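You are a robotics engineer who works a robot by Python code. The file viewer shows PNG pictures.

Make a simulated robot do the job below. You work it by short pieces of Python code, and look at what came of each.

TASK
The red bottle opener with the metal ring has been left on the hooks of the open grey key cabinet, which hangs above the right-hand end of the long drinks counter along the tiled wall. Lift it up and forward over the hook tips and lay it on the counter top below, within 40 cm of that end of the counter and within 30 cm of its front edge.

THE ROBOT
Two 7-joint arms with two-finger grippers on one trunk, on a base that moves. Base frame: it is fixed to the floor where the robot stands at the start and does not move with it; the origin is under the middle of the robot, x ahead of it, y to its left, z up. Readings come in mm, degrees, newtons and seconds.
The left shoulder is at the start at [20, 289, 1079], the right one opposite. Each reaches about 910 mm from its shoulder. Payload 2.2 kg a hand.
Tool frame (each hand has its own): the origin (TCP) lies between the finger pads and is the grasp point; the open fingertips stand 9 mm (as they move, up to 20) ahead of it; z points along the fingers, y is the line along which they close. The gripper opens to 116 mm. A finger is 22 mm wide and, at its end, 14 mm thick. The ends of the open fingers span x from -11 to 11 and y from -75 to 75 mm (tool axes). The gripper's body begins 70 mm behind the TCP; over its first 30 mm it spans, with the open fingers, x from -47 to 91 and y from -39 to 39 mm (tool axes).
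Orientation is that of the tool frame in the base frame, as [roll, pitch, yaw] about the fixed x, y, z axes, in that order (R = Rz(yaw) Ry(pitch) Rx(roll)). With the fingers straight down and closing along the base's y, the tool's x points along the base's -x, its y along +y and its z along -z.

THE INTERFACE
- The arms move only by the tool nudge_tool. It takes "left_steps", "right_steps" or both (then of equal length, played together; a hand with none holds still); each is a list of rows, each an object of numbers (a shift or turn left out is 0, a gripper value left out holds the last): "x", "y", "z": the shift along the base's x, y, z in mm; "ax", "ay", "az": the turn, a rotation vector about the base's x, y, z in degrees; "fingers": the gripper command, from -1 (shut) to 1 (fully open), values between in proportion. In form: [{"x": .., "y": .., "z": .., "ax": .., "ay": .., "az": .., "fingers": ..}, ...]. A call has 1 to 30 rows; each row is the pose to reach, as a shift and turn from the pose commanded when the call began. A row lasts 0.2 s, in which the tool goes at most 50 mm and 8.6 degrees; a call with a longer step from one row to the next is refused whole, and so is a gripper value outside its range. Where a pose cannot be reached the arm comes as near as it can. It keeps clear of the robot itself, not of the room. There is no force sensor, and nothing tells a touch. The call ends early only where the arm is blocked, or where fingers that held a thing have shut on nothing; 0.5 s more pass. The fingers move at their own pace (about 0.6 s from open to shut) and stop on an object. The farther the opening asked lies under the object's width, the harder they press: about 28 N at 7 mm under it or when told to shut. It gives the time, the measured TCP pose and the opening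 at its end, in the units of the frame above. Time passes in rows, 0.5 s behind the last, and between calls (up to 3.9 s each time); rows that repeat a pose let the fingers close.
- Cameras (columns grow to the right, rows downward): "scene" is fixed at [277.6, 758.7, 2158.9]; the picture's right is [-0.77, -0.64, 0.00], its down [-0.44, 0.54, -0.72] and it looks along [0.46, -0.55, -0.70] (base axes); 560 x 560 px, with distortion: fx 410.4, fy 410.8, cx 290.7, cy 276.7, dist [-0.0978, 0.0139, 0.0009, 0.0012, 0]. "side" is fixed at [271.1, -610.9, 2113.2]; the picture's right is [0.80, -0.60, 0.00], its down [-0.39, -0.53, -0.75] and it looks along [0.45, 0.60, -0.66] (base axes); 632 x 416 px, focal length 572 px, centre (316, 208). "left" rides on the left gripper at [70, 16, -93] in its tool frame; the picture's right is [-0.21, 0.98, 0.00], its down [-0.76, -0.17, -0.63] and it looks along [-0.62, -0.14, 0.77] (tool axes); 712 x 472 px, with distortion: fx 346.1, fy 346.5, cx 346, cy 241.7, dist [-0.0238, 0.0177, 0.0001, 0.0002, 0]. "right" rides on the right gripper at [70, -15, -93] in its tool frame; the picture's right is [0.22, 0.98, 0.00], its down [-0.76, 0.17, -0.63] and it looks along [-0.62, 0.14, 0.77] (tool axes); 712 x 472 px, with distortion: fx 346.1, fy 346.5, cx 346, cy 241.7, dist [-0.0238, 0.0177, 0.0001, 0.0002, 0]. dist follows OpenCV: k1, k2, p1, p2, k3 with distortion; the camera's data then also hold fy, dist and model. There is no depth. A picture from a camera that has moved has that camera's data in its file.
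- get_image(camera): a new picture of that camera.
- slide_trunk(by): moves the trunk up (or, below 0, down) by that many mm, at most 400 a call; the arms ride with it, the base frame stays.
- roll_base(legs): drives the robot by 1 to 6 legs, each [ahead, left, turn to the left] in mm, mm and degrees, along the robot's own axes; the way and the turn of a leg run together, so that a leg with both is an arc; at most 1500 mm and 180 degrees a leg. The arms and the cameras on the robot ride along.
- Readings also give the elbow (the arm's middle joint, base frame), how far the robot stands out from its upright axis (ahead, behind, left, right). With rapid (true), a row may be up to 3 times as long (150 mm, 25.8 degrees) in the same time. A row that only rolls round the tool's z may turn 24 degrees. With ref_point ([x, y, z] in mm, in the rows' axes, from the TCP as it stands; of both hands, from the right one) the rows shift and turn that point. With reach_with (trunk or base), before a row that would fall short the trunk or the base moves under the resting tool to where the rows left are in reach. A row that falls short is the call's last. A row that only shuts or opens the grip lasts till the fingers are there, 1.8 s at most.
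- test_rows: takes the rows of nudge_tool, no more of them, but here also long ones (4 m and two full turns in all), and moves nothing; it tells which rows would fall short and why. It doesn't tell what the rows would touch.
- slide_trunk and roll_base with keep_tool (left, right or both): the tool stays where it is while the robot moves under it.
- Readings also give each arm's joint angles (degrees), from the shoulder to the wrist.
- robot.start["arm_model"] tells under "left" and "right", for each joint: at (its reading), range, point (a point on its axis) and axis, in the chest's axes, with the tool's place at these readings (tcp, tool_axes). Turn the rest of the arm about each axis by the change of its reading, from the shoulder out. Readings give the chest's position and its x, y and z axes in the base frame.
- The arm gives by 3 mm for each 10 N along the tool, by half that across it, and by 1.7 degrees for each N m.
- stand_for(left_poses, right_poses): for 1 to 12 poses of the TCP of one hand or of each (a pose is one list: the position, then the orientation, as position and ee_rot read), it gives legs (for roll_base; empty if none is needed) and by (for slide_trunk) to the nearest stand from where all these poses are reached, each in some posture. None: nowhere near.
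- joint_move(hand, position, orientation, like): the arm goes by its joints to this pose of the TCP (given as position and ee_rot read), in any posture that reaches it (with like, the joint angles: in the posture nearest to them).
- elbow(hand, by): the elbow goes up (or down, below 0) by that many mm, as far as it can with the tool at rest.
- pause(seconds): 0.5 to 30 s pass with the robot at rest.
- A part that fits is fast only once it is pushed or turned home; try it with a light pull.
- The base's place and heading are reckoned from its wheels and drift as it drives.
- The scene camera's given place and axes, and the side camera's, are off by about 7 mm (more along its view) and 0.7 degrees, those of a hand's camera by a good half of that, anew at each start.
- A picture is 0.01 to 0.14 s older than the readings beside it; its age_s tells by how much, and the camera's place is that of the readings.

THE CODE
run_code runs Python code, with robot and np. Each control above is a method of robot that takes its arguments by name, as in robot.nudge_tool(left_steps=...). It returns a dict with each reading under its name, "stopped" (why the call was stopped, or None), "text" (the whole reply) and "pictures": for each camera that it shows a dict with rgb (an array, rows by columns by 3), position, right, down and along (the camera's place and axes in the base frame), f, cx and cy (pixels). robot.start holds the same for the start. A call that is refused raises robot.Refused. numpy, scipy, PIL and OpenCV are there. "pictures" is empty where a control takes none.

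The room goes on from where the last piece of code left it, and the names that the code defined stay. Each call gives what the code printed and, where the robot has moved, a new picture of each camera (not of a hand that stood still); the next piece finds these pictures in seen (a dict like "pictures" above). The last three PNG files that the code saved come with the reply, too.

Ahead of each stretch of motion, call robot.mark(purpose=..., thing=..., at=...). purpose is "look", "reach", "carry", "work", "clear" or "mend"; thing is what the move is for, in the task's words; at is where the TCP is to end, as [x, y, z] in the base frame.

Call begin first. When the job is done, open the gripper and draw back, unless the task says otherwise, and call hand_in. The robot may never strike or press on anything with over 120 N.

Request:
begin()

```text
The code runs in /workdir/runs/start0.
clock: 0.0
left_position: [442.7, 325.2, 998.2]
left_ee_rot: [179.9, -0.1, -180.0]
left_finger_gap: 114.3
left_joint angles: [160.5, 2.6, -3.9, 112.6, -1.5, -47.7, -3.5]
left_elbow: [168.4, 306.9, 1410.8]
right_position: [380.0, -128.4, 998.8]
right_ee_rot: [-179.9, 0.0, -180.0]
right_finger_gap: 114.5
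right_joint angles: [164.0, -2.3, 26.0, 118.9, -7.1, -45.7, 30.6]
right_elbow: [146.5, -258.7, 1419.2]
trunk travel left (down, up): [-222.0, 268.0]
robot x, y, heading: [-1.6, -1.2, 0.0]
stands out: [491.0, 311.0, 401.0, 350.0]
chest position: [3.1, 1.0, 1077.2]
chest axes: [[1.0, 0.0, -0.0031], [0.0, 1.0, -0.0009], [0.0031, 0.0009, 1.0]]
at 0 s; pictures: scene, right, left, side
```

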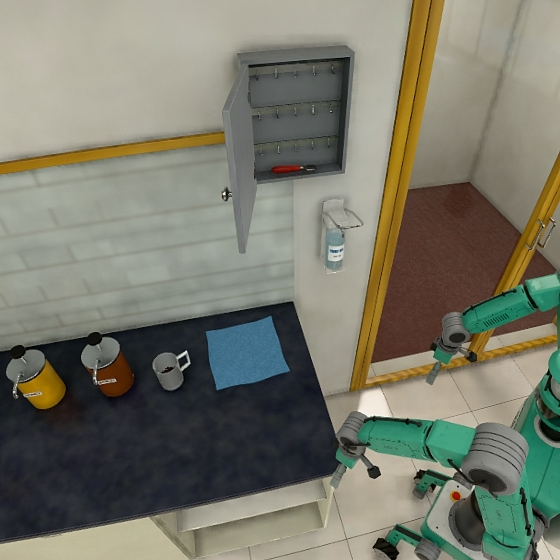

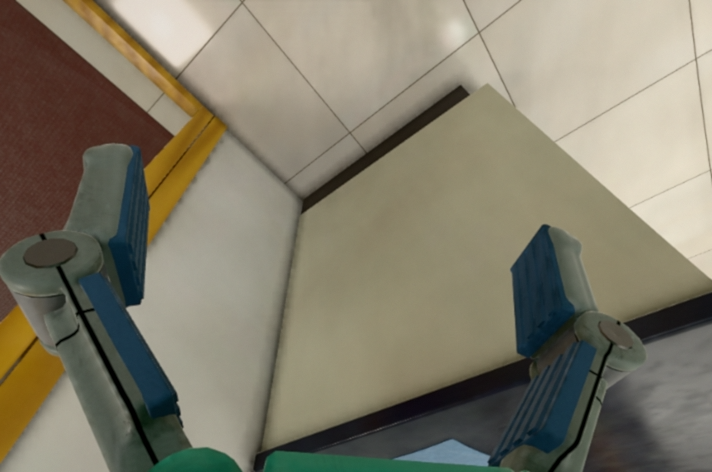

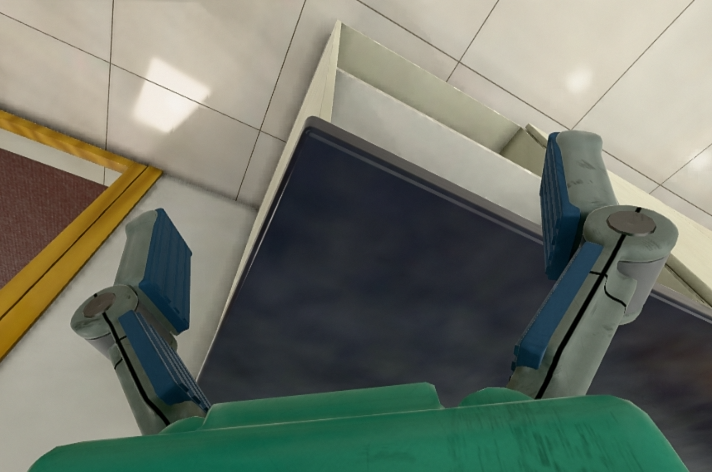

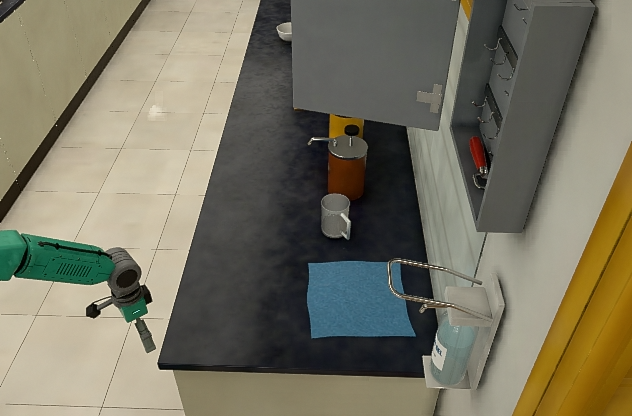

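```python
from PIL import Image
import cv2, json
S=robot.start
print(S.keys())
P=S['pictures']
for k,v in P.items():
    print(k,{a:b for a,b in v.items() if a!='rgb'})
print(S['arm_model'])
def crop(p,box,sc,name):
    im=Image.fromarray(p['rgb']).crop(box)
    im=im.resize((im.width*sc,im.height*sc),Image.BICUBIC); im.save(name)
crop(P['scene'],(210,30,380,290),5,'a.png')
crop(P['side'],(420,0,620,250),5,'b.png')
```

```text
dict_keys(['stopped', 'text', 'clock', 'left_position', 'left_ee_rot', 'left_finger_gap', 'left_joint angles', 'left_elbow', 'right_position', 'right_ee_rot', 'right_finger_gap', 'right_joint angles', 'right_elbow', 'trunk travel left (down, up)', 'robot x, y, heading', 'stands out', 'chest position', 'chest axes', 'pictures', 'arm_model'])
scene {'position': array([ 277.6,  758.7, 2158.9]), 'right': array([-0.7713, -0.6364,  0.    ]), 'down': array([-0.4433,  0.5372, -0.7176]), 'along': array([ 0.4567, -0.5535, -0.6965]), 'f': 410.4, 'cx': 290.7, 'cy': 276.7, 'fy': 410.8, 'dist': array([-0.0978,  0.0139,  0.0009,  0.0012,  0.    ]), 'model': 'radial', 'age_s': 0.063}
right {'position': array([ 308.5, -144.3, 1090.9]), 'right': array([-0.2149,  0.9766, -0.0016]), 'down': array([0.756 , 0.1674, 0.6328]), 'along': array([ 0.6183,  0.1348, -0.7743]), 'f': 346.1, 'cx': 346.0, 'cy': 241.7, 'fy': 346.5, 'dist': array([-0.0238,  0.0177,  0.0001,  0.0002,  0.    ]), 'model': 'radial', 'age_s': 0.03}
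left {'position': array([ 373. ,  341.1, 1093.1]), 'right': array([ 2.143e-01,  9.768e-01, -4.000e-04]), 'down': array([ 0.7572, -0.1659,  0.6317]), 'along': array([ 0.617 , -0.1356, -0.7752]), 'f': 346.1, 'cx': 346.0, 'cy': 241.7, 'fy': 346.5, 'dist': array([-0.0238,  0.0177,  0.0001,  0.0002,  0.    ]), 'model': 'radial', 'age_s': 0.019}
side {'position': array([ 271.1, -610.9, 2113.2]), 'right': array([ 0.8005, -0.5994,  0.    ]), 'down': array([-0.3931, -0.525 , -0.7549]), 'along': array([ 0.4525,  0.6043, -0.6558]), 'f': 571.5, 'cx': 316.0, 'cy': 208.0, 'age_s': 0.108}
{'left': {'at': [160.53, 2.58, -3.92, 112.62, -1.52, -47.66, -3.54], 'range': [[-66.0, 170.0], [-23.0, 147.0], [-147.0, 147.0], [2.0, 144.0], [-164.0, 164.0], [-115.0, 115.0], [-172.0, 172.0]], 'point': [[16.6, 214.6, 1.3], [16.6, 287.6, 1.4], [52.7, 292.4, 104.3], [166.2, 305.8, 334.2], [266.7, 312.9, 285.4], [436.1, 323.5, 132.5], [436.4, 323.5, 77.5]], 'axis': [[0.0, -1.0, -0.0009], [-0.9439, -0.0003, 0.3303], [-0.33, -0.0442, -0.9429], [-0.0793, 0.9967, -0.019], [-0.7414, -0.0463, 0.6695], [0.0617, -0.9981, -0.0007], [-0.0053, -0.001, 1.0]], 'slides': [False, False, False, False, False, False, False], 'tcp': [437.2, 323.7, -75.2], 'tool_axes': [[-1.0, 0.0001, -0.0053], [0.0001, 1.0, 0.001], [0.0053, 0.001, -1.0]]}, 'right': {'at': [163.98, -2.31, 26.05, 118.9, -7.06, -45.75, 30.6], 'range': [[-66.0, 170.0], [-23.0, 147.0], [-147.0, 147.0], [2.0, 144.0], [-164.0, 164.0], [-115.0, 115.0], [-172.0, 172.0]], 'point': [[16.6, -216.6, 0.9], [16.6, -289.6, 0.8], [46.4, -285.3, 105.8], [142.8, -261.5, 342.5], [230.0, -214.5, 290.3], [371.8, -131.1, 131.8], [372.1, -131.0, 76.8]], 'axis': [[0.0, -1.0, -0.0009], [0.962, 0.0003, -0.273], [0.2727, 0.0394, 0.9613], [-0.4323, 0.8976, 0.0858], [0.6206, 0.3653, -0.6938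], [0.5094, -0.8605, 0.0026], [0.0061, 0.0006, -1.0]], 'slides': [False, False, False, False, False, False, False], 'tcp': [373.0, -130.9, -75.8], 'tool_axes': [[-1.0, -0.0005, -0.0061], [-0.0005, 1.0, 0.0006], [0.0061, 0.0006, -1.0]]}}
at 0 s; pictures: a.png, b.png
```

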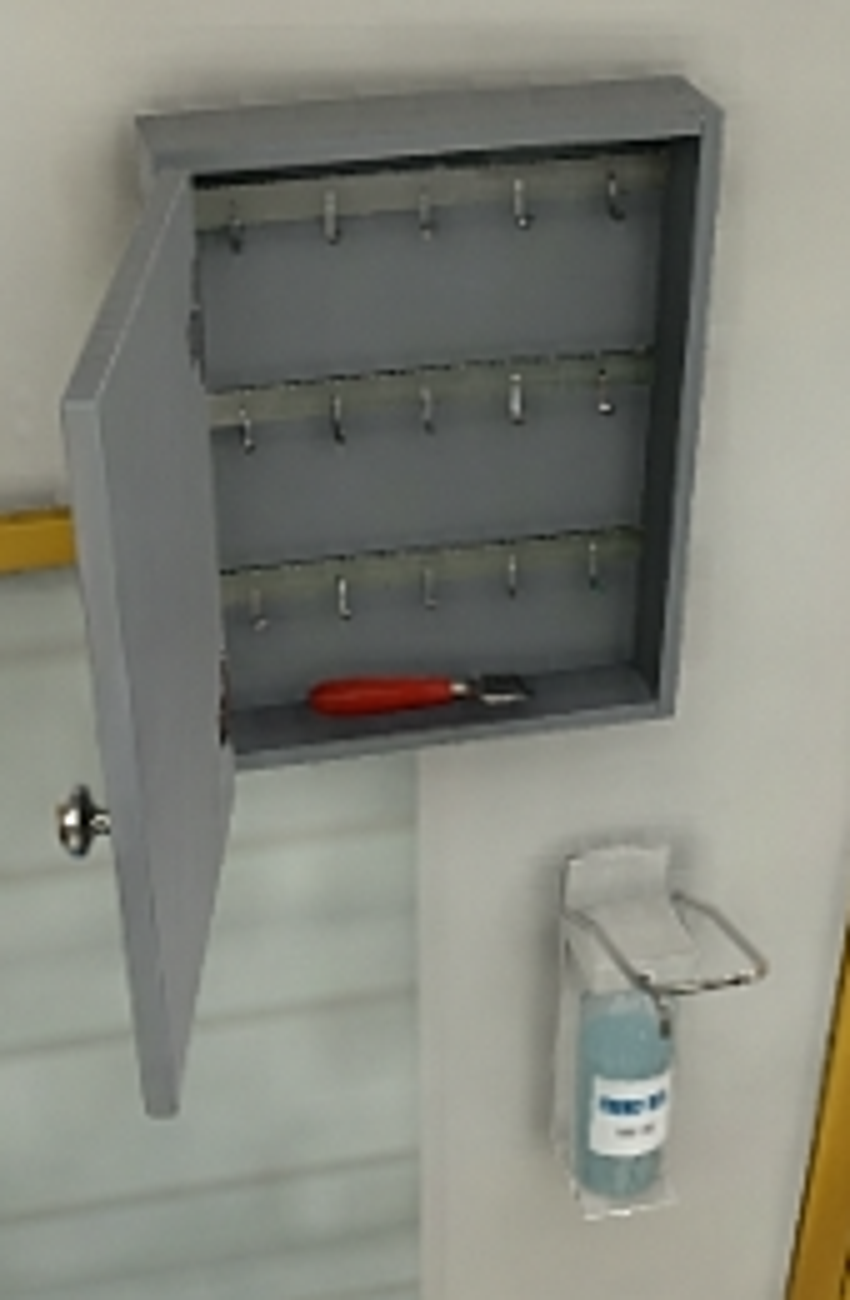

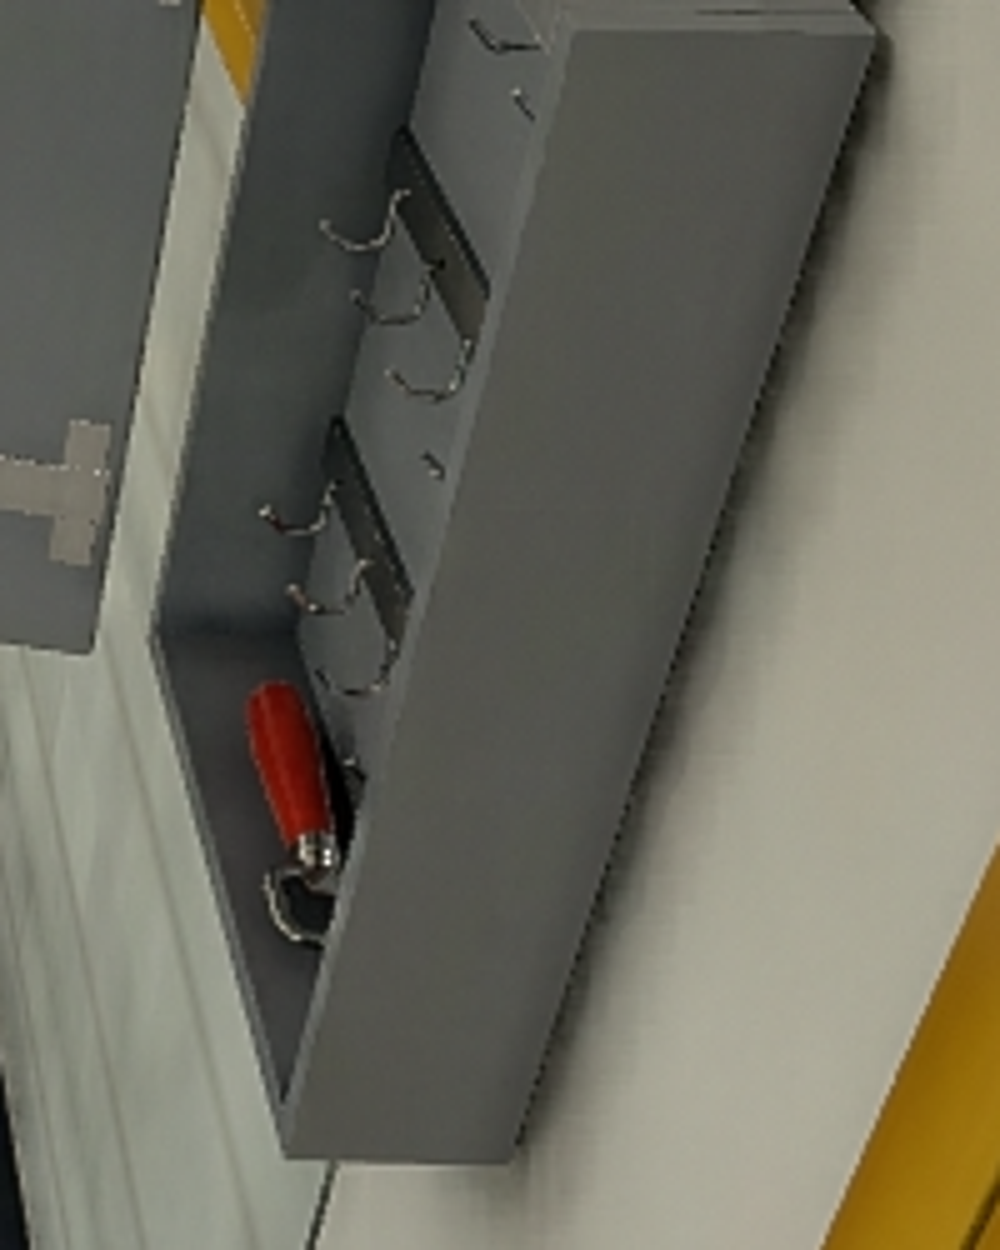

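```python
from scipy.spatial.transform import Rotation as Rot
np.set_printoptions(precision=1,suppress=True)
def Kd(p):
    K=np.array([[p['f'],0,p['cx']],[0,p.get('fy',p['f']),p['cy']],[0,0,1.]])
    return K,np.array(p.get('dist',np.zeros(5)),float)
def Rc(p): return np.array([p['right'],p['down'],p['along']],float)
def ray(p,uv):
    K,d=Kd(p)
    x=cv2.undistortPoints(np.array([[uv]],float),K,d)[0,0]
    v=Rc(p).T@np.array([x[0],x[1],1]); return np.array(p['position'],float),v/np.linalg.norm(v)
def proj(p,X):
    K,d=Kd(p); X=np.atleast_2d(X).astype(float)
    c=(X-p['position'])@Rc(p).T
    return cv2.projectPoints(c,np.zeros(3),np.zeros(3),K,d)[0][:,0]
def tri(*obs):
    A=np.zeros((3,3));b=np.zeros(3);rs=[ray(p,uv) for p,uv in obs]
    for o,v in rs:
        M=np.eye(3)-np.outer(v,v);A+=M;b+=M@o
    X=np.linalg.solve(A,b)
    return X,[round(float(np.linalg.norm(np.cross(X-o,v))),1) for o,v in rs]
def hit(p,uv,n,d):
    o,v=ray(p,uv); n=np.array(n,float); return o+v*(d-n@o)/(n@v)
sc=P['scene'];sd=P['side']
A=lambda x,y:(210+(x+.5)/5-.5,30+(y+.5)/5-.5)
B=lambda x,y:(420+(x+.5)/5-.5,(y+.5)/5-.5)
for n,a,b in [('handle end',A(310,697),B(272,686)),('ferrule',A(460,688),B(317,850)),('BR front',A(672,714),B(285,1157)),('TR front',A(720,112),B(570,30)),('TR back',A(683,76),B(875,35)),('BL front',A(232,768),B(152,640)),('door bottom tip',A(175,1115),(293,108)),
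 ('hook1 low tip',A(262,622),B(265,512)),('hook2 low tip',A(346,612),B(292,590)),('hook3',A(431,601),B(320,675)),
 ('counter FR',(337,472),(159,364)),('cloth a',(271,316),(415,336)),('cloth b',(289,371),(311,338)),('cloth c',(217,389),(308,263)),('disp',A(765,965),(390,293))]:
    print(n,*tri((sc,a),(sd,b)))
crop(sc,(260,140,330,190),14,'a.png')
crop(sd,(455,120,505,200),14,'b.png')
```

```text
handle end [1040.5  -76.1 1520. ] [3.8, 3.8]
ferrule [ 981.1 -150.1 1515.5] [3.8, 3.8]
BR front [ 875.3 -235.3 1496.1] [6.6, 6.6]
TR front [ 880.3 -230.4 1854.5] [4.9, 4.9]
TR back [ 934.  -276.1 1855. ] [4.8, 4.8]
BL front [1048.3  -10.7 1500.4] [1.0, 1.0]
door bottom tip [ 851.   240.1 1496.2] [2.7, 2.7]
hook1 low tip [1052.3  -49.1 1577.3] [4.2, 4.2]
hook2 low tip [1021.1  -89.8 1576.9] [5.0, 5.0]
hook3 [ 988.6 -131.2 1577.3] [6.0, 6.0]
counter FR [460.9 303.  855.2] [6.8, 6.8]
cloth a [1032.9  -33.5  871.1] [3.6, 3.6]
cloth b [807.3 123.3 874.7] [3.0, 3.0]
cloth c [956.8 343.7 876.5] [0.6, 0.6]
disp [ 754.6 -182.5 1384.9] [9.7, 9.7]
at 0 s; pictures: a.png, b.png
```

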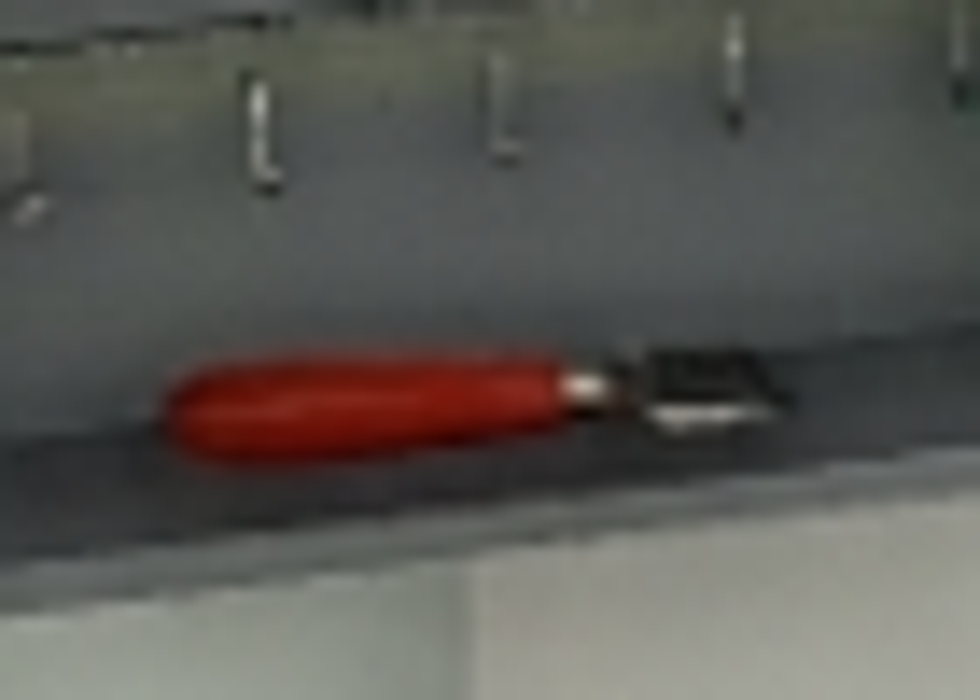

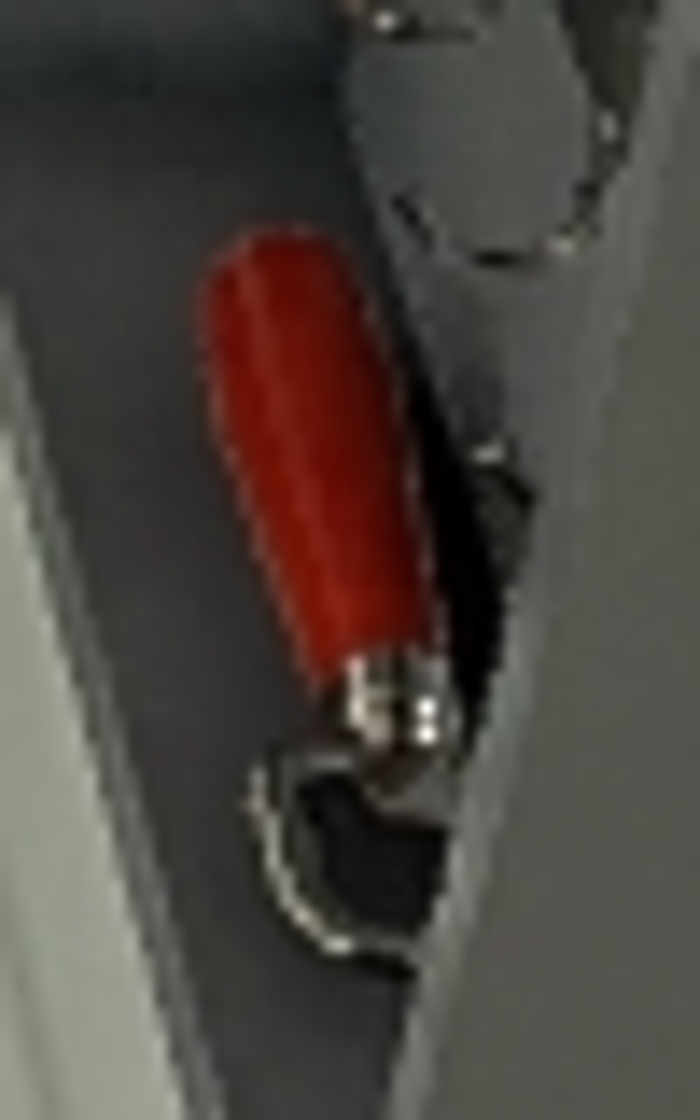

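```python
crop(sd,(60,230,190,380),8,'a.png')
crop(sc,(320,390,480,560),7,'b.png')
crop(sc,(410,270,560,400),7,'c.png')
for k in ['left','right']:
    t=np.array(S[k+'_position'])
    for p in (sc,sd):
        print(k,proj(p,[t+[0,64,-9],t+[0,-64,-9],P[k]['position'],t+[0,0,70],t+[0,0,100],t+[0,0,207]]).tolist())
for uv in [(385,548),(420,485),(375,550),(415,480)]:
    print(hit(sc,uv,[0,0,1],60))
```

```text
left [[330.24665735552287, 484.52602670663947], [356.2024204737501, 449.3454075968382], [366.4792150106964, 473.0866939781173], [346.4169427363319, 455.3948652834413], [347.5638665686898, 450.8553247235468], [352.0583517885967, 432.97311012724845]]
left [[129.90918664645636, 311.09390242518043], [151.85998991055322, 345.6593421924873], [99.40063125582222, 309.96088302116175], [133.73678846534523, 306.915273161369], [130.99734978132406, 298.51424710075554], [120.51806308009381, 266.3774589378437]]
right [[427.181421295322, 384.6093385707438], [443.9152855665011, 359.07591499705677], [466.77909978939283, 362.3570179626901], [441.9821725604171, 357.89982442283423], [444.4652063056493, 352.4122130243913], [453.96519942129703, 331.2605155142218]]
right [[192.9210323991806, 473.3768065887791], [225.96272857726822, 530.1018611592165], [168.75448057493674, 509.91084898661643], [203.43708959591618, 482.27938452002354], [201.23594402348596, 474.77851831106454], [192.63155440395792, 445.4572520785107]]
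[215.1 170.2  60. ]
[ 225.2 -178.5   60. ]
[246.1 205.1  60. ]
[ 256.7 -185.    60. ]
at 0 s; pictures: a.png, b.png, c.png
```

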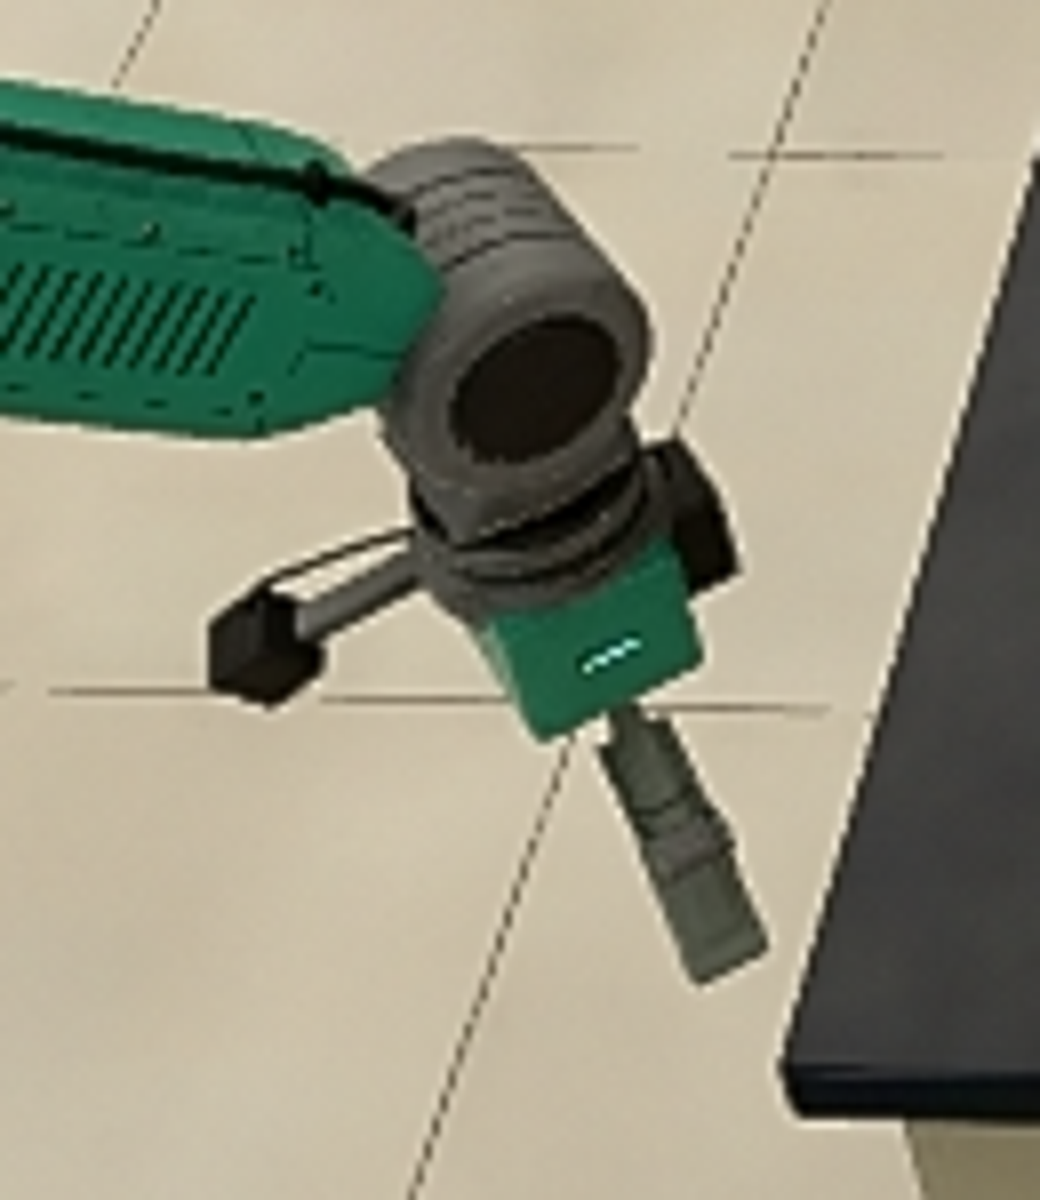

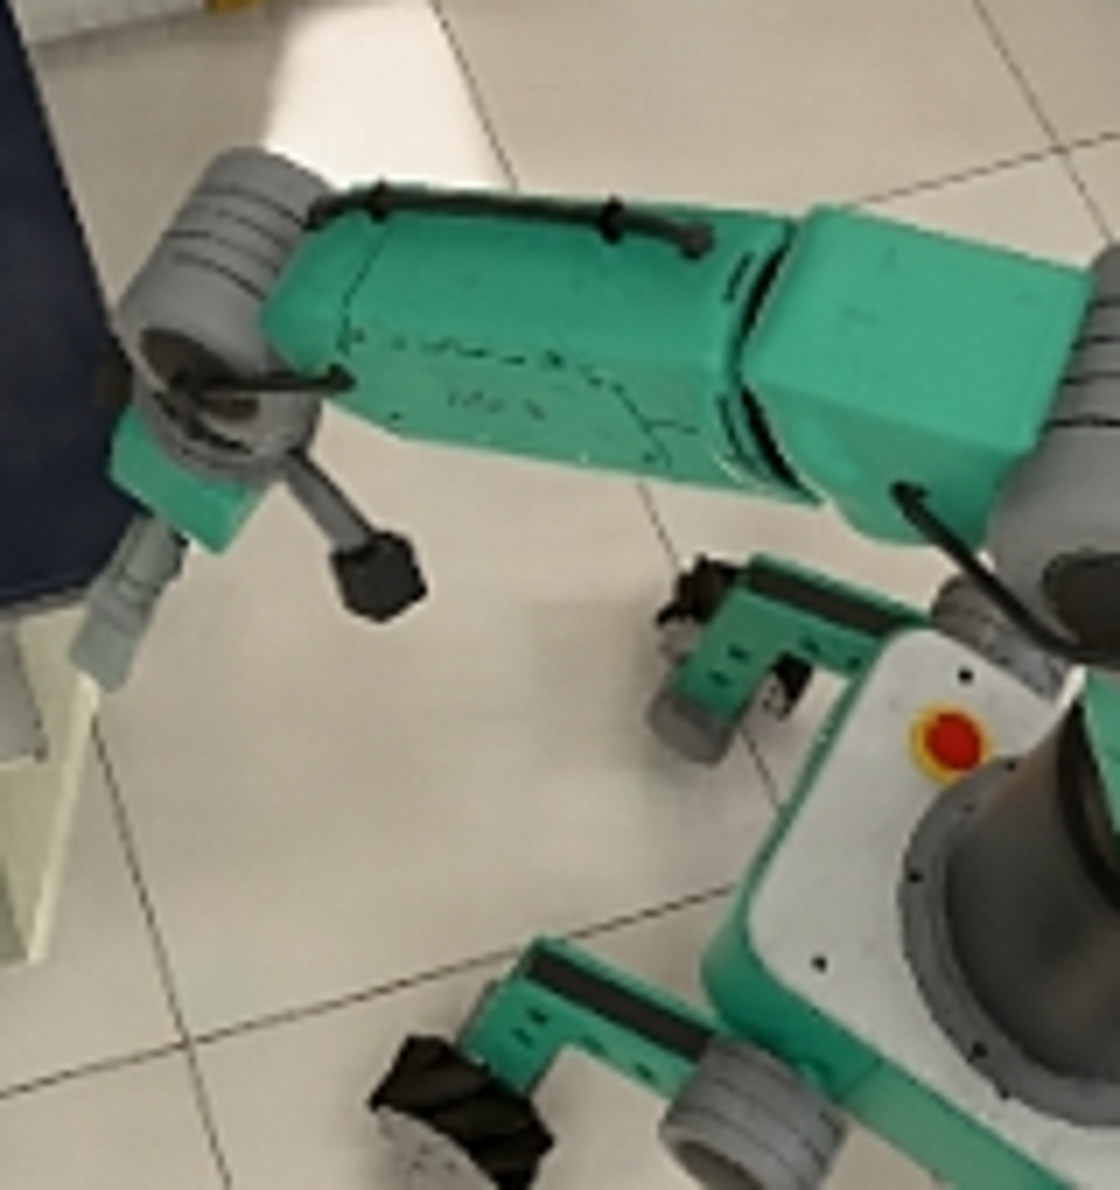

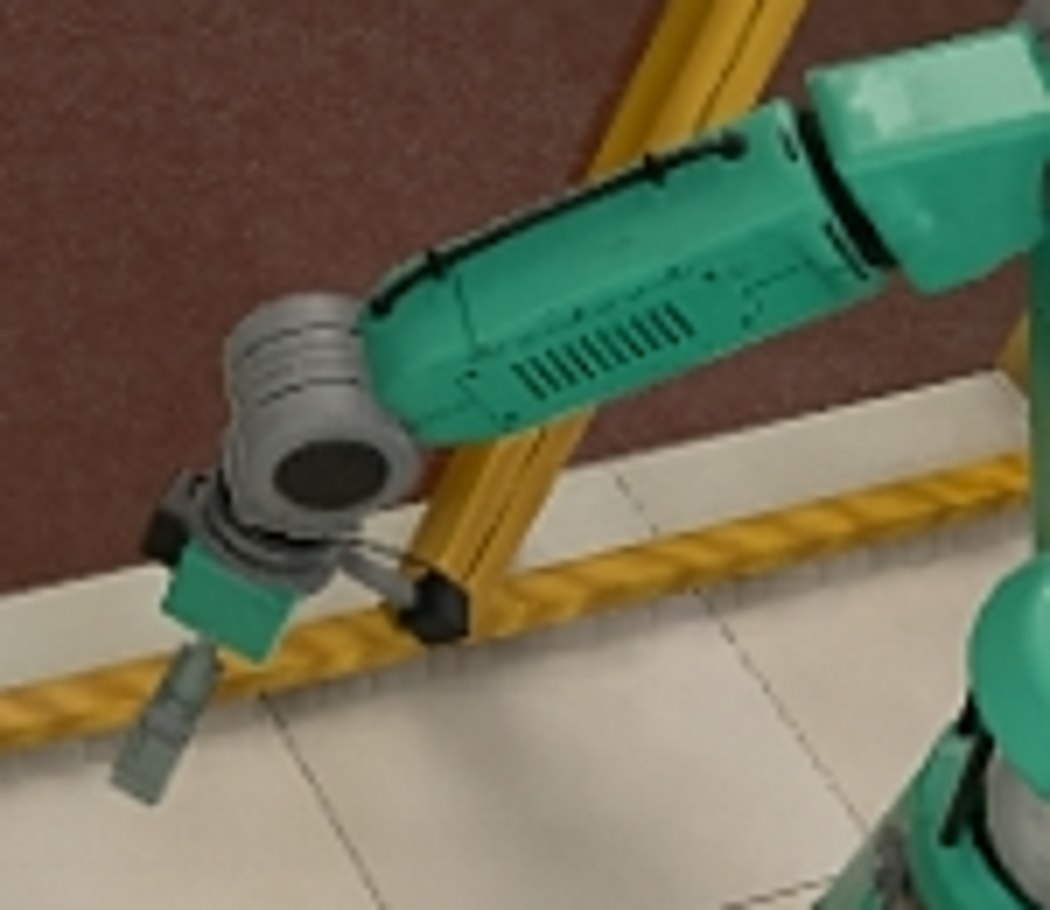

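```python
L=P['left'];R_=P['right']
crop(L,(490,115,700,415),4,'a.png')
crop(L,(55,195,235,445),5,'b.png')
crop(R_,(0,130,220,472),4,'c.png')
def toolR(r,h): return Rot.from_euler('xyz',r[h+'_ee_rot'],degrees=True).as_matrix()
def intool(p,r,h):
    R=toolR(r,h);t=np.array(r[h+'_position'])
    q=dict(p);q['position']=R.T@(p['position']-t)
    for k in('right','down','along'):q[k]=R.T@p[k]
    return q
Lt=intool(L,S,'left');Rt=intool(R_,S,'right')
print(Lt['position'],Rt['position'])
for uv in [(557,133),(575,131),(598,136),(603,150),(617,205),(630,221),(677,235),(580,215),(585,243),(541,368),(590,394),(640,320)]:
    print(uv,hit(Lt,uv,[1,0,0],11))
```

```text
[ 69.9  16.1 -94.8] [ 71.5 -16.1 -92.1]
(557, 133) [11.  75.4 17.6]
(575, 131) [11.  80.6 16.5]
(598, 136) [11.  84.4 10.4]
(603, 150) [11.  81.1  1.6]
(617, 205) [ 11.   70.3 -24.5]
(630, 221) [ 11.   69.5 -30.9]
(677, 235) [ 11.   74.7 -37.5]
(580, 215) [ 11.   61.2 -26. ]
(585, 243) [ 11.   57.5 -35.7]
(541, 368) [ 11.   36.7 -63.4]
(590, 394) [ 11.   41.8 -68.4]
(640, 320) [ 11.   56.  -56.6]
at 0 s; pictures: a.png, b.png, c.png
```

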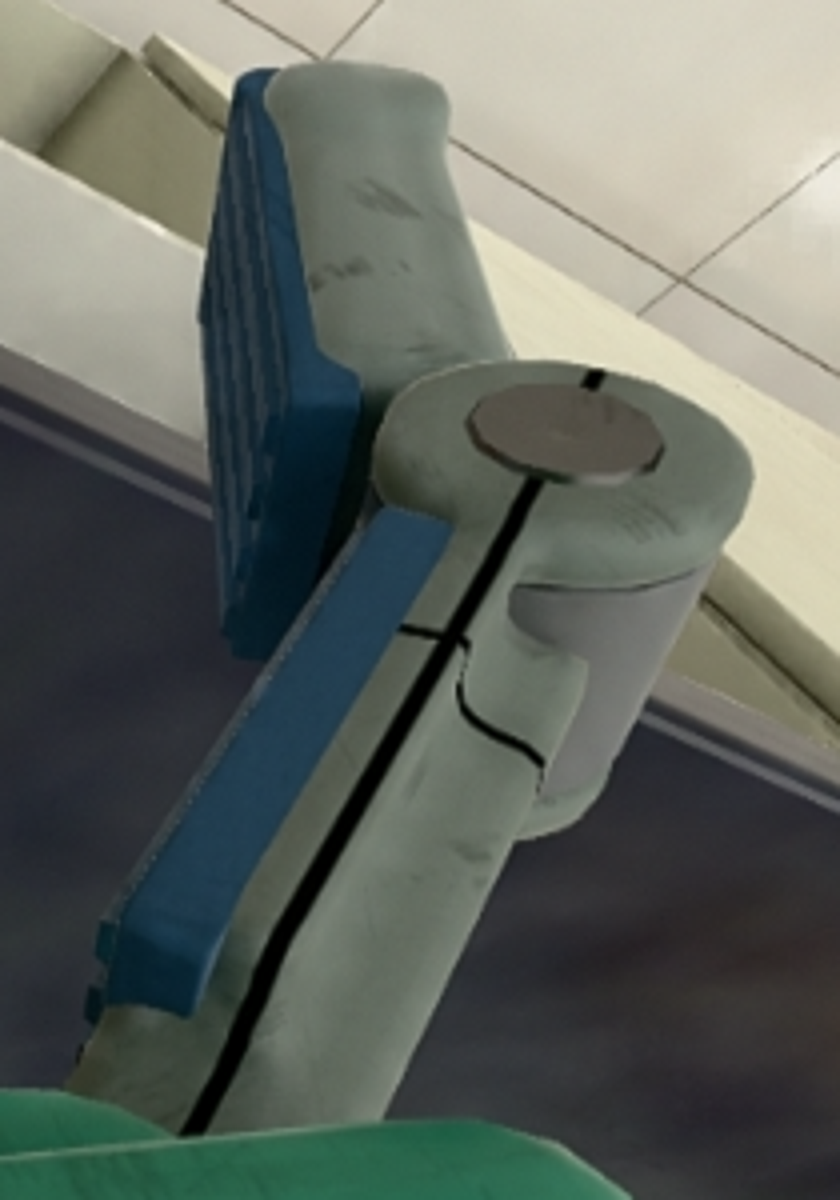

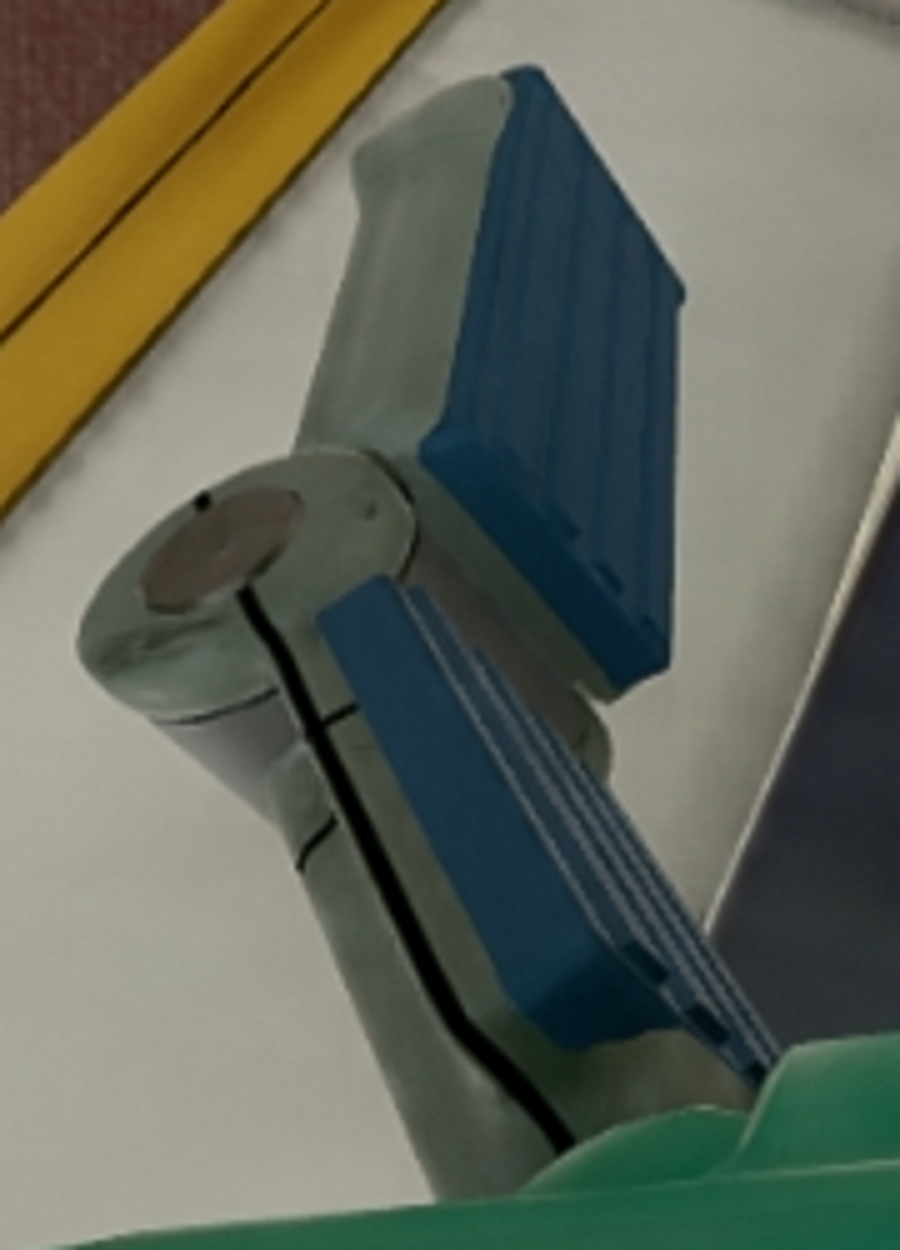

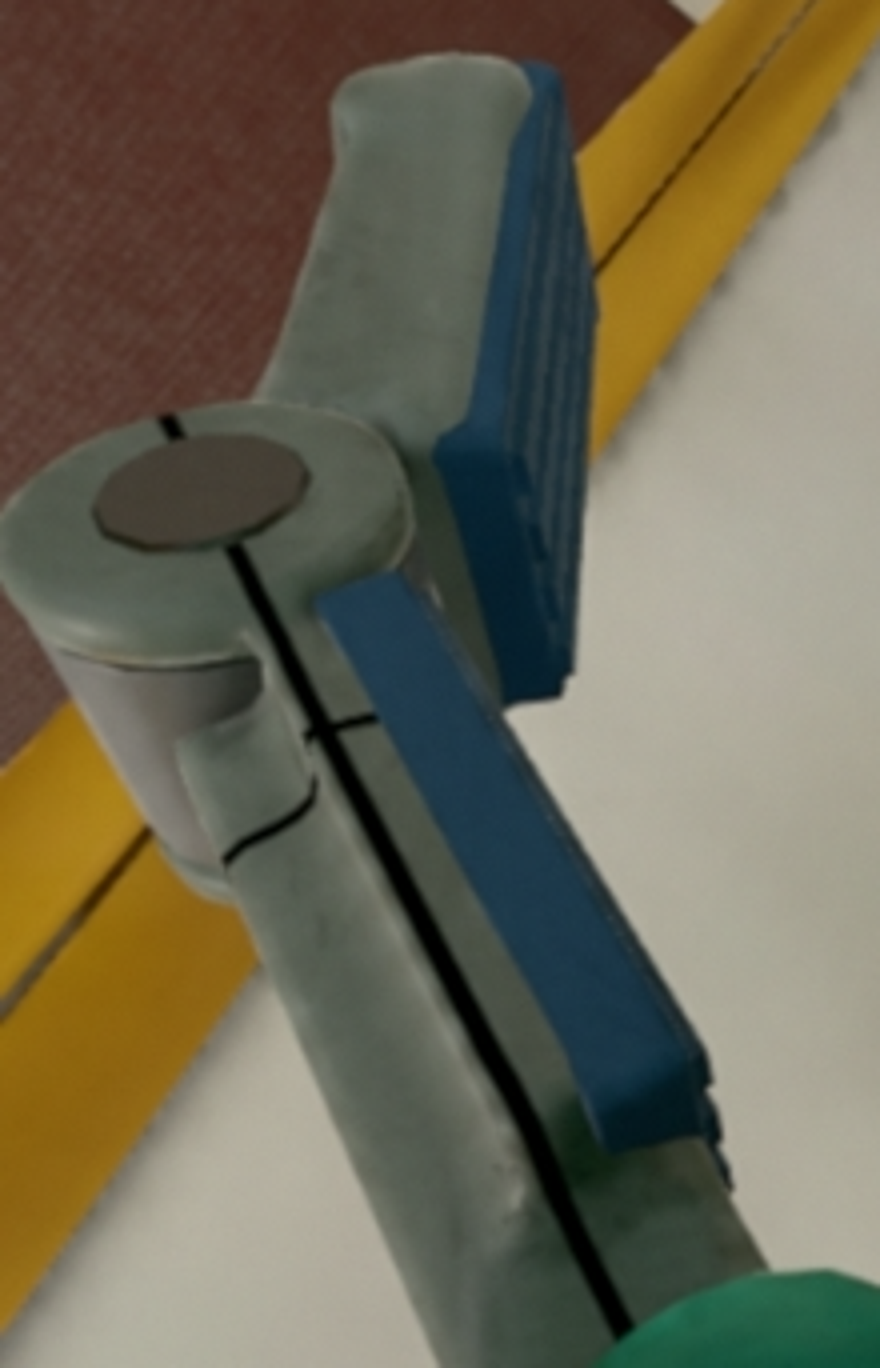

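```python
from scipy.optimize import least_squares
crop(R_,(480,210,660,472),5,'c.png')
def adj(p,x):
    q=dict(p);q['position']=p['position']+x[:3];R=Rot.from_rotvec(np.radians(x[3:6])).as_matrix()
    for k in('right','down','along'):q[k]=R@p[k]
    return q
obsL=np.array([(162.6,208.2),(191.6,253.2),(143.6,279.6),(188.2,326.6),(549.6,133.4),(539.6,193.4),(562.9,214),(545,277),(99,304),(630.9,222.4)])
def fpts(y):
    g,g2,zt,zb,kx,ky,kz,w=y
    return np.array([(w,-g,zt),(-w,-g,zt),(w,-g2,zb),(-w,-g2,zb),(w,g,zt),(-w,g,zt),(w,g2,zb),(-w,g2,zb),(kx,-ky,kz),(kx,ky,kz)])
y0=np.array([58,57,9.3,-22,13,65,-30,11]);sy=np.array([3,3,.7,10,2,10,10,.5])
def fit(pt,obs):
    f=lambda x:np.r_[((proj(adj(pt,x),fpts(x[6:]))-obs)/1.0).ravel(),x[:3]/3,x[3:6]/.3,(x[6:]-y0)/sy]
    s=least_squares(f,np.r_[np.zeros(6),y0]);print(np.round(s.x,2).tolist(),s.fun[:20]);return s.x
xL=fit(Lt,obsL)
def rect(pt,x0,name,yr=(-90,90),zr=(30,-80),s=6):
    ys=np.arange(yr[0],yr[1],1/s);zs=np.arange(zr[0],zr[1],-1/s)
    Y,Z=np.meshgrid(ys,zs);uv=proj(pt,np.c_[np.full(Y.size,x0),Y.ravel(),Z.ravel()]).reshape(*Y.shape,2).astype(np.float32)
    im=cv2.remap(pt['rgb'],uv[...,0],uv[...,1],cv2.INTER_CUBIC).copy()
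    im[::10*s,::3]=255;im[::3,::10*s]=255
    Image.fromarray(im).save(name)
rect(adj(Lt,xL),11,'a.png')
```

```text
[-4.24, -0.88, 0.61, 0.48, -0.39, -0.01, 66.45, 53.21, 9.33, -28.95, 11.12, 63.67, -35.89, 11.01] [-1.1  0.2 -0.4 -0.5  2.7 -0.3 -1.5  0.9 -0.9  0.4 -0.4  0.2 -1.1 -1.6
  2.4  1.4 -0.2 -0.1 -0.1  0.1]
at 0 s; pictures: c.png, a.png
```

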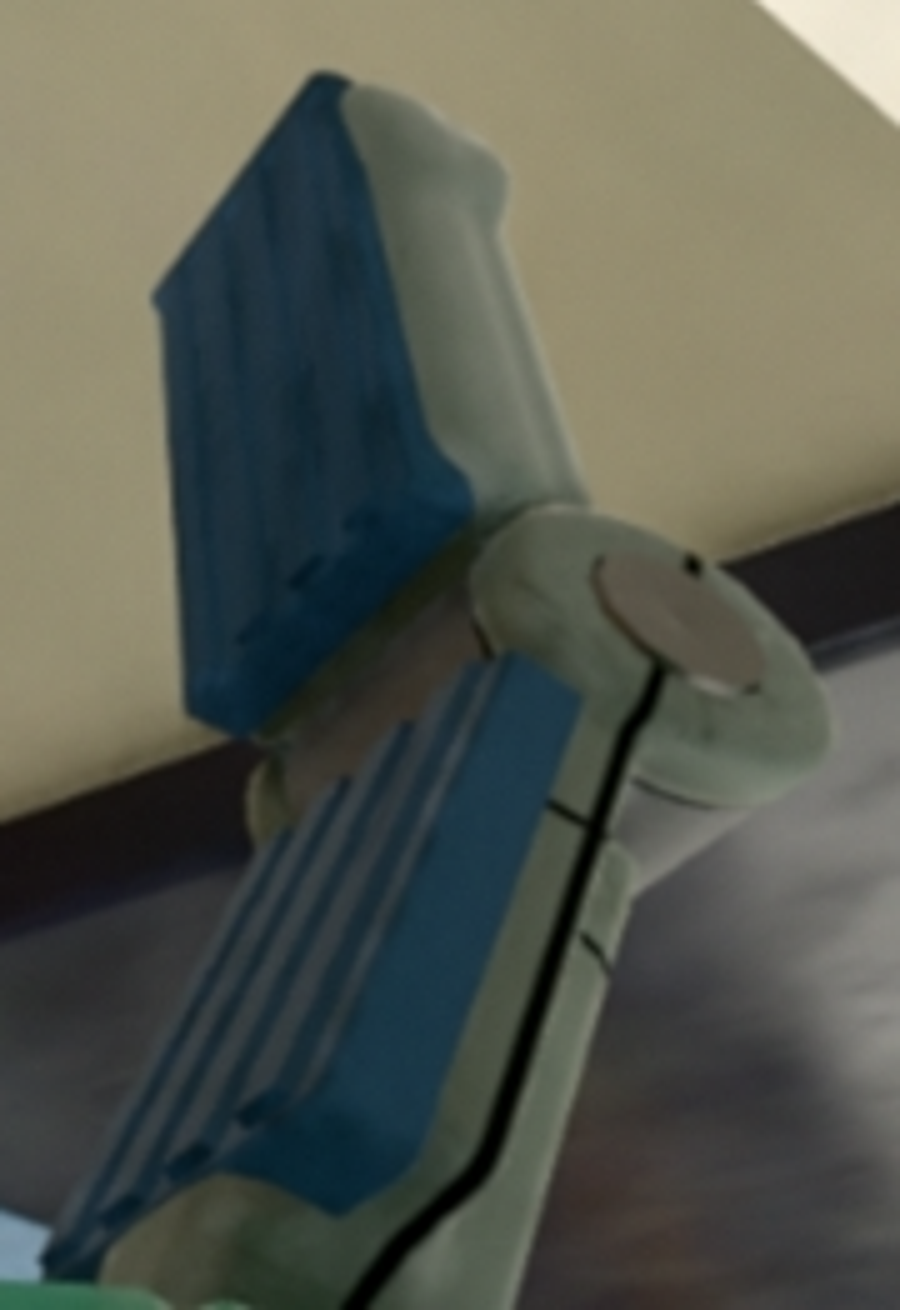

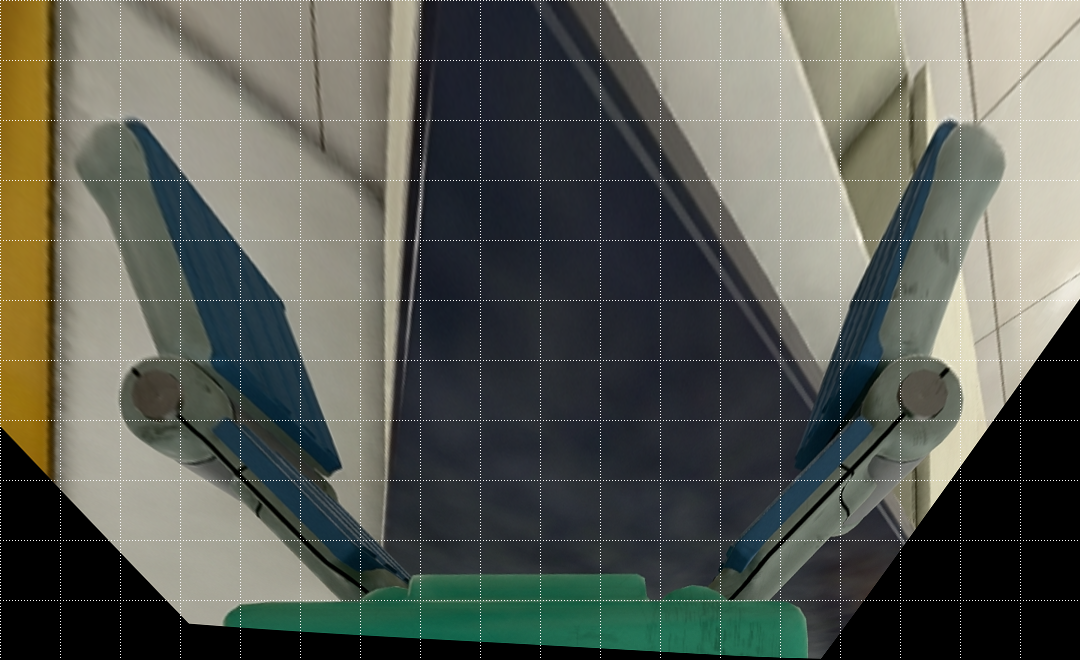

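```python
yaw=np.radians(-37.5)
nv=np.array([np.cos(yaw),np.sin(yaw),0]);uv_=np.array([-np.sin(yaw),np.cos(yaw),0]);zv=np.array([0,0,1.])
W=np.array([nv,uv_,zv])
for n,a,b in [('disp lever L',A(660,992),(391,262)),('disp lever R',A(765,968),(390,293)),('disp tray FL',A(582,1215),(423,356)),('disp tray FR',A(672,1205),(427,387)),('disp top back R',A(668,848),(503,306)),('disp top back L',A(570,858),(496,274)),('mug',(165,361),(335,203)),('pump',(94,338),(352,129)),('counter FR',(337,472),(159,362))]:
    X,e=tri((sc,a),(sd,b));print(n,W@X,e)
for p,u in [(sc,(293,302)),(sc,(337,472)),(sc,(0,541)),(sd,(159,362)),(sd,(423,370)),(sd,(260,0)),(L,(308,117)),(L,(540,228)),(L,(200,378))]:
    print(u,W@hit(p,u,zv,872))
print('door',W@hit(sd,(293,108),zv,1497),W@hit(sd,(438,130),zv,1497),W@hit(sc,A(65,402),zv,1855),W@hit(sc,A(98,400),zv,1855),W@hit(sc,A(190,175),zv,1855))
def Rg(th,yw=0):
    th=np.radians(th);z=np.cos(th)*nv-np.sin(th)*zv;x=-uv_
    return Rot.from_euler('z',yw,degrees=True).as_matrix()@np.c_[x,np.cross(z,x),z]
def row(p,R,p0,R0,f=None):
    d=np.array(p)-p0;a=Rot.from_matrix(R@R0.T).as_rotvec(degrees=True)
    r=dict(zip(['x','y','z','ax','ay','az'],map(float,np.r_[d,a])))
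    if f is not None:r['fingers']=float(f)
    return r
def emu(bn,bu,hd,tr,poses):
    b=W.T@[bn,bu,0];Rb=Rot.from_euler('z',hd,degrees=True).as_matrix()
    rows=[row(Rb.T@(W.T@np.array(p)-b)-[0,0,tr],Rb.T@R,np.array(S['left_position']),toolR(S,'left')) for p,R in poses]
    return robot.test_rows(left_steps=rows)
poses=[((790,524,1600),Rg(68)),((865,524,1530),Rg(70)),((760,524,1570),Rg(70)),((600,500,1300),Rg(70)),((400,660,1000),Rg(70,30)),((380,680,895),Rg(70,30))]
for st in [(300,130,-35,260),(340,80,-30,260),(260,150,-37.5,260),(340,120,-35,200)]:
    r=emu(*st,poses);print(st,r['text'])
```

```text
disp lever L [ 714.1  385.9 1378.3] [3.6, 3.6]
disp lever R [ 709.5  315.  1383.5] [9.0, 9.0]
disp tray FL [ 808.3  388.4 1096.1] [7.4, 7.4]
disp tray FR [ 807.5  317.4 1092.6] [7.2, 7.2]
disp top back R [ 902.8  314.2 1350.1] [5.9, 5.9]
disp top back L [ 906.1  385.9 1351. ] [4.8, 4.8]
mug [ 631.1 1012.3  979.6] [2.6, 2.6]
pump [ 681.9 1219.4 1107.8] [2.6, 2.6]
counter FR [180.5 522.7 860.2] [5.5, 5.5]
(293, 302) [898.5 498.3 872. ]
(337, 472) [181.3 528.1 872. ]
(0, 541) [ 180.  1530.9  872. ]
(159, 362) [180.3 510.9 872. ]
(423, 370) [844.6 495.5 872. ]
(260, 0) [ 229.7 2913.   872. ]
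(308, 117) [168.8 508.6 872. ]
(540, 228) [172.5 709.  872. ]
(200, 378) [522.  503.6 872. ]
door [ 527.6  703.  1497. ] [ 813.9  624.5 1497. ] [ 533.8  724.8 1855. ] [ 532.5  712.4 1855. ] [ 805.5  637.2 1855. ]
(300, 130, -35, 260) left hand would fall short: row 5, 6 (row 5: joint 4 at its end (1 is at the shoulder); short by 385.0 mm and 29.0 degrees; another posture of the arm reaches the last pose; with reach_with the robot looks for a place from which the rows are in reach)
(340, 80, -30, 260) left hand would fall short: row 5, 6 (row 5: joint 4 at its end (1 is at the shoulder); short by 371.0 mm and 28.0 degrees; another posture of the arm reaches the last pose; with reach_with the robot looks for a place from which the rows are in reach)
(260, 150, -37.5, 260) left hand would fall short: row 5, 6 (row 5: joint 4 at its end (1 is at the shoulder); short by 361.0 mm and 27.0 degrees; another posture of the arm reaches the last pose; with reach_with the robot looks for a place from which the rows are in reach)
(340, 120, -35, 200) left hand would fall short: row 5, 6 (row 5: joint 4 at its end (1 is at the shoulder); short by 367.0 mm and 28.0 degrees; another posture of the arm reaches the last pose; with reach_with the robot looks for a place from which the rows are in reach)
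at 0 s; pictures: scene, side
```

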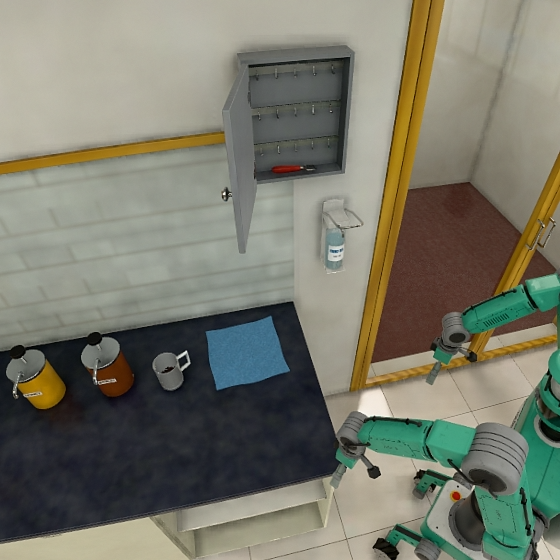

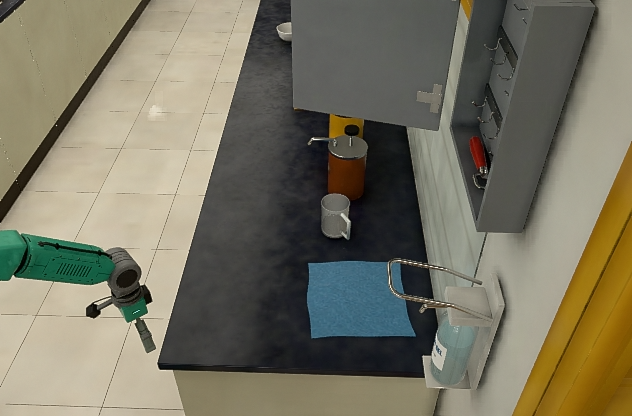

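```python
r=emu(275,125,-33,250,[((760,524,1570),Rg(60)),((830,524,1560),Rg(68)),((866,524,1528),Rg(75))]);print({k:v for k,v in r.items() if k!='pictures'})
for uv,z in [((385,560),75),((374,548),100),((398,553),130),((425,558),200),((425,558),280)]:print(hit(sc,uv,zv,z))
print('counter foot',W@hit(L,(339,21),zv,100),W@hit(sc,(325,527),zv,100),W@tri((L,(339,21)),(R_,(487,84)))[0])
print('door frame foot',W@hit(sc,(355,391),zv,0),W@hit(sc,(485,358),zv,0),W@hit(R_,(228,127),zv,0), W@hit(R_,(302,200),zv,0))
pose=lambda p,R:[*map(float,W.T@np.array(p)),*map(float,Rot.from_matrix(R).as_euler('xyz',degrees=True))]
print(robot.stand_for(left_poses=[pose((760,524,1570),Rg(60)),pose((866,524,1528),Rg(72))])['text'])
```

```text
{'stopped': None, 'text': 'every row is in reach', 'every row is in reach': ''}
[190.  215.8  75. ]
[254.5 211.5 100. ]
[162.2 172.  130. ]
[ 67.  139.5 200. ]
[ 75.6 164.8 280. ]
counter foot [198.2 529.9 100. ] [208.1 508.9 100. ] [203.2 531.6  63.7]
door frame foot [896.3 118.9   0. ] [ 919.7 -772.8    0. ] [892.3 145.9   0. ] [904.6 496.7   0. ]
legs: [[525.0, -150.0, 0.0], [0.0, 0.0, -30.0]]
by: 200.0
at 0 s; pictures: scene, side
```

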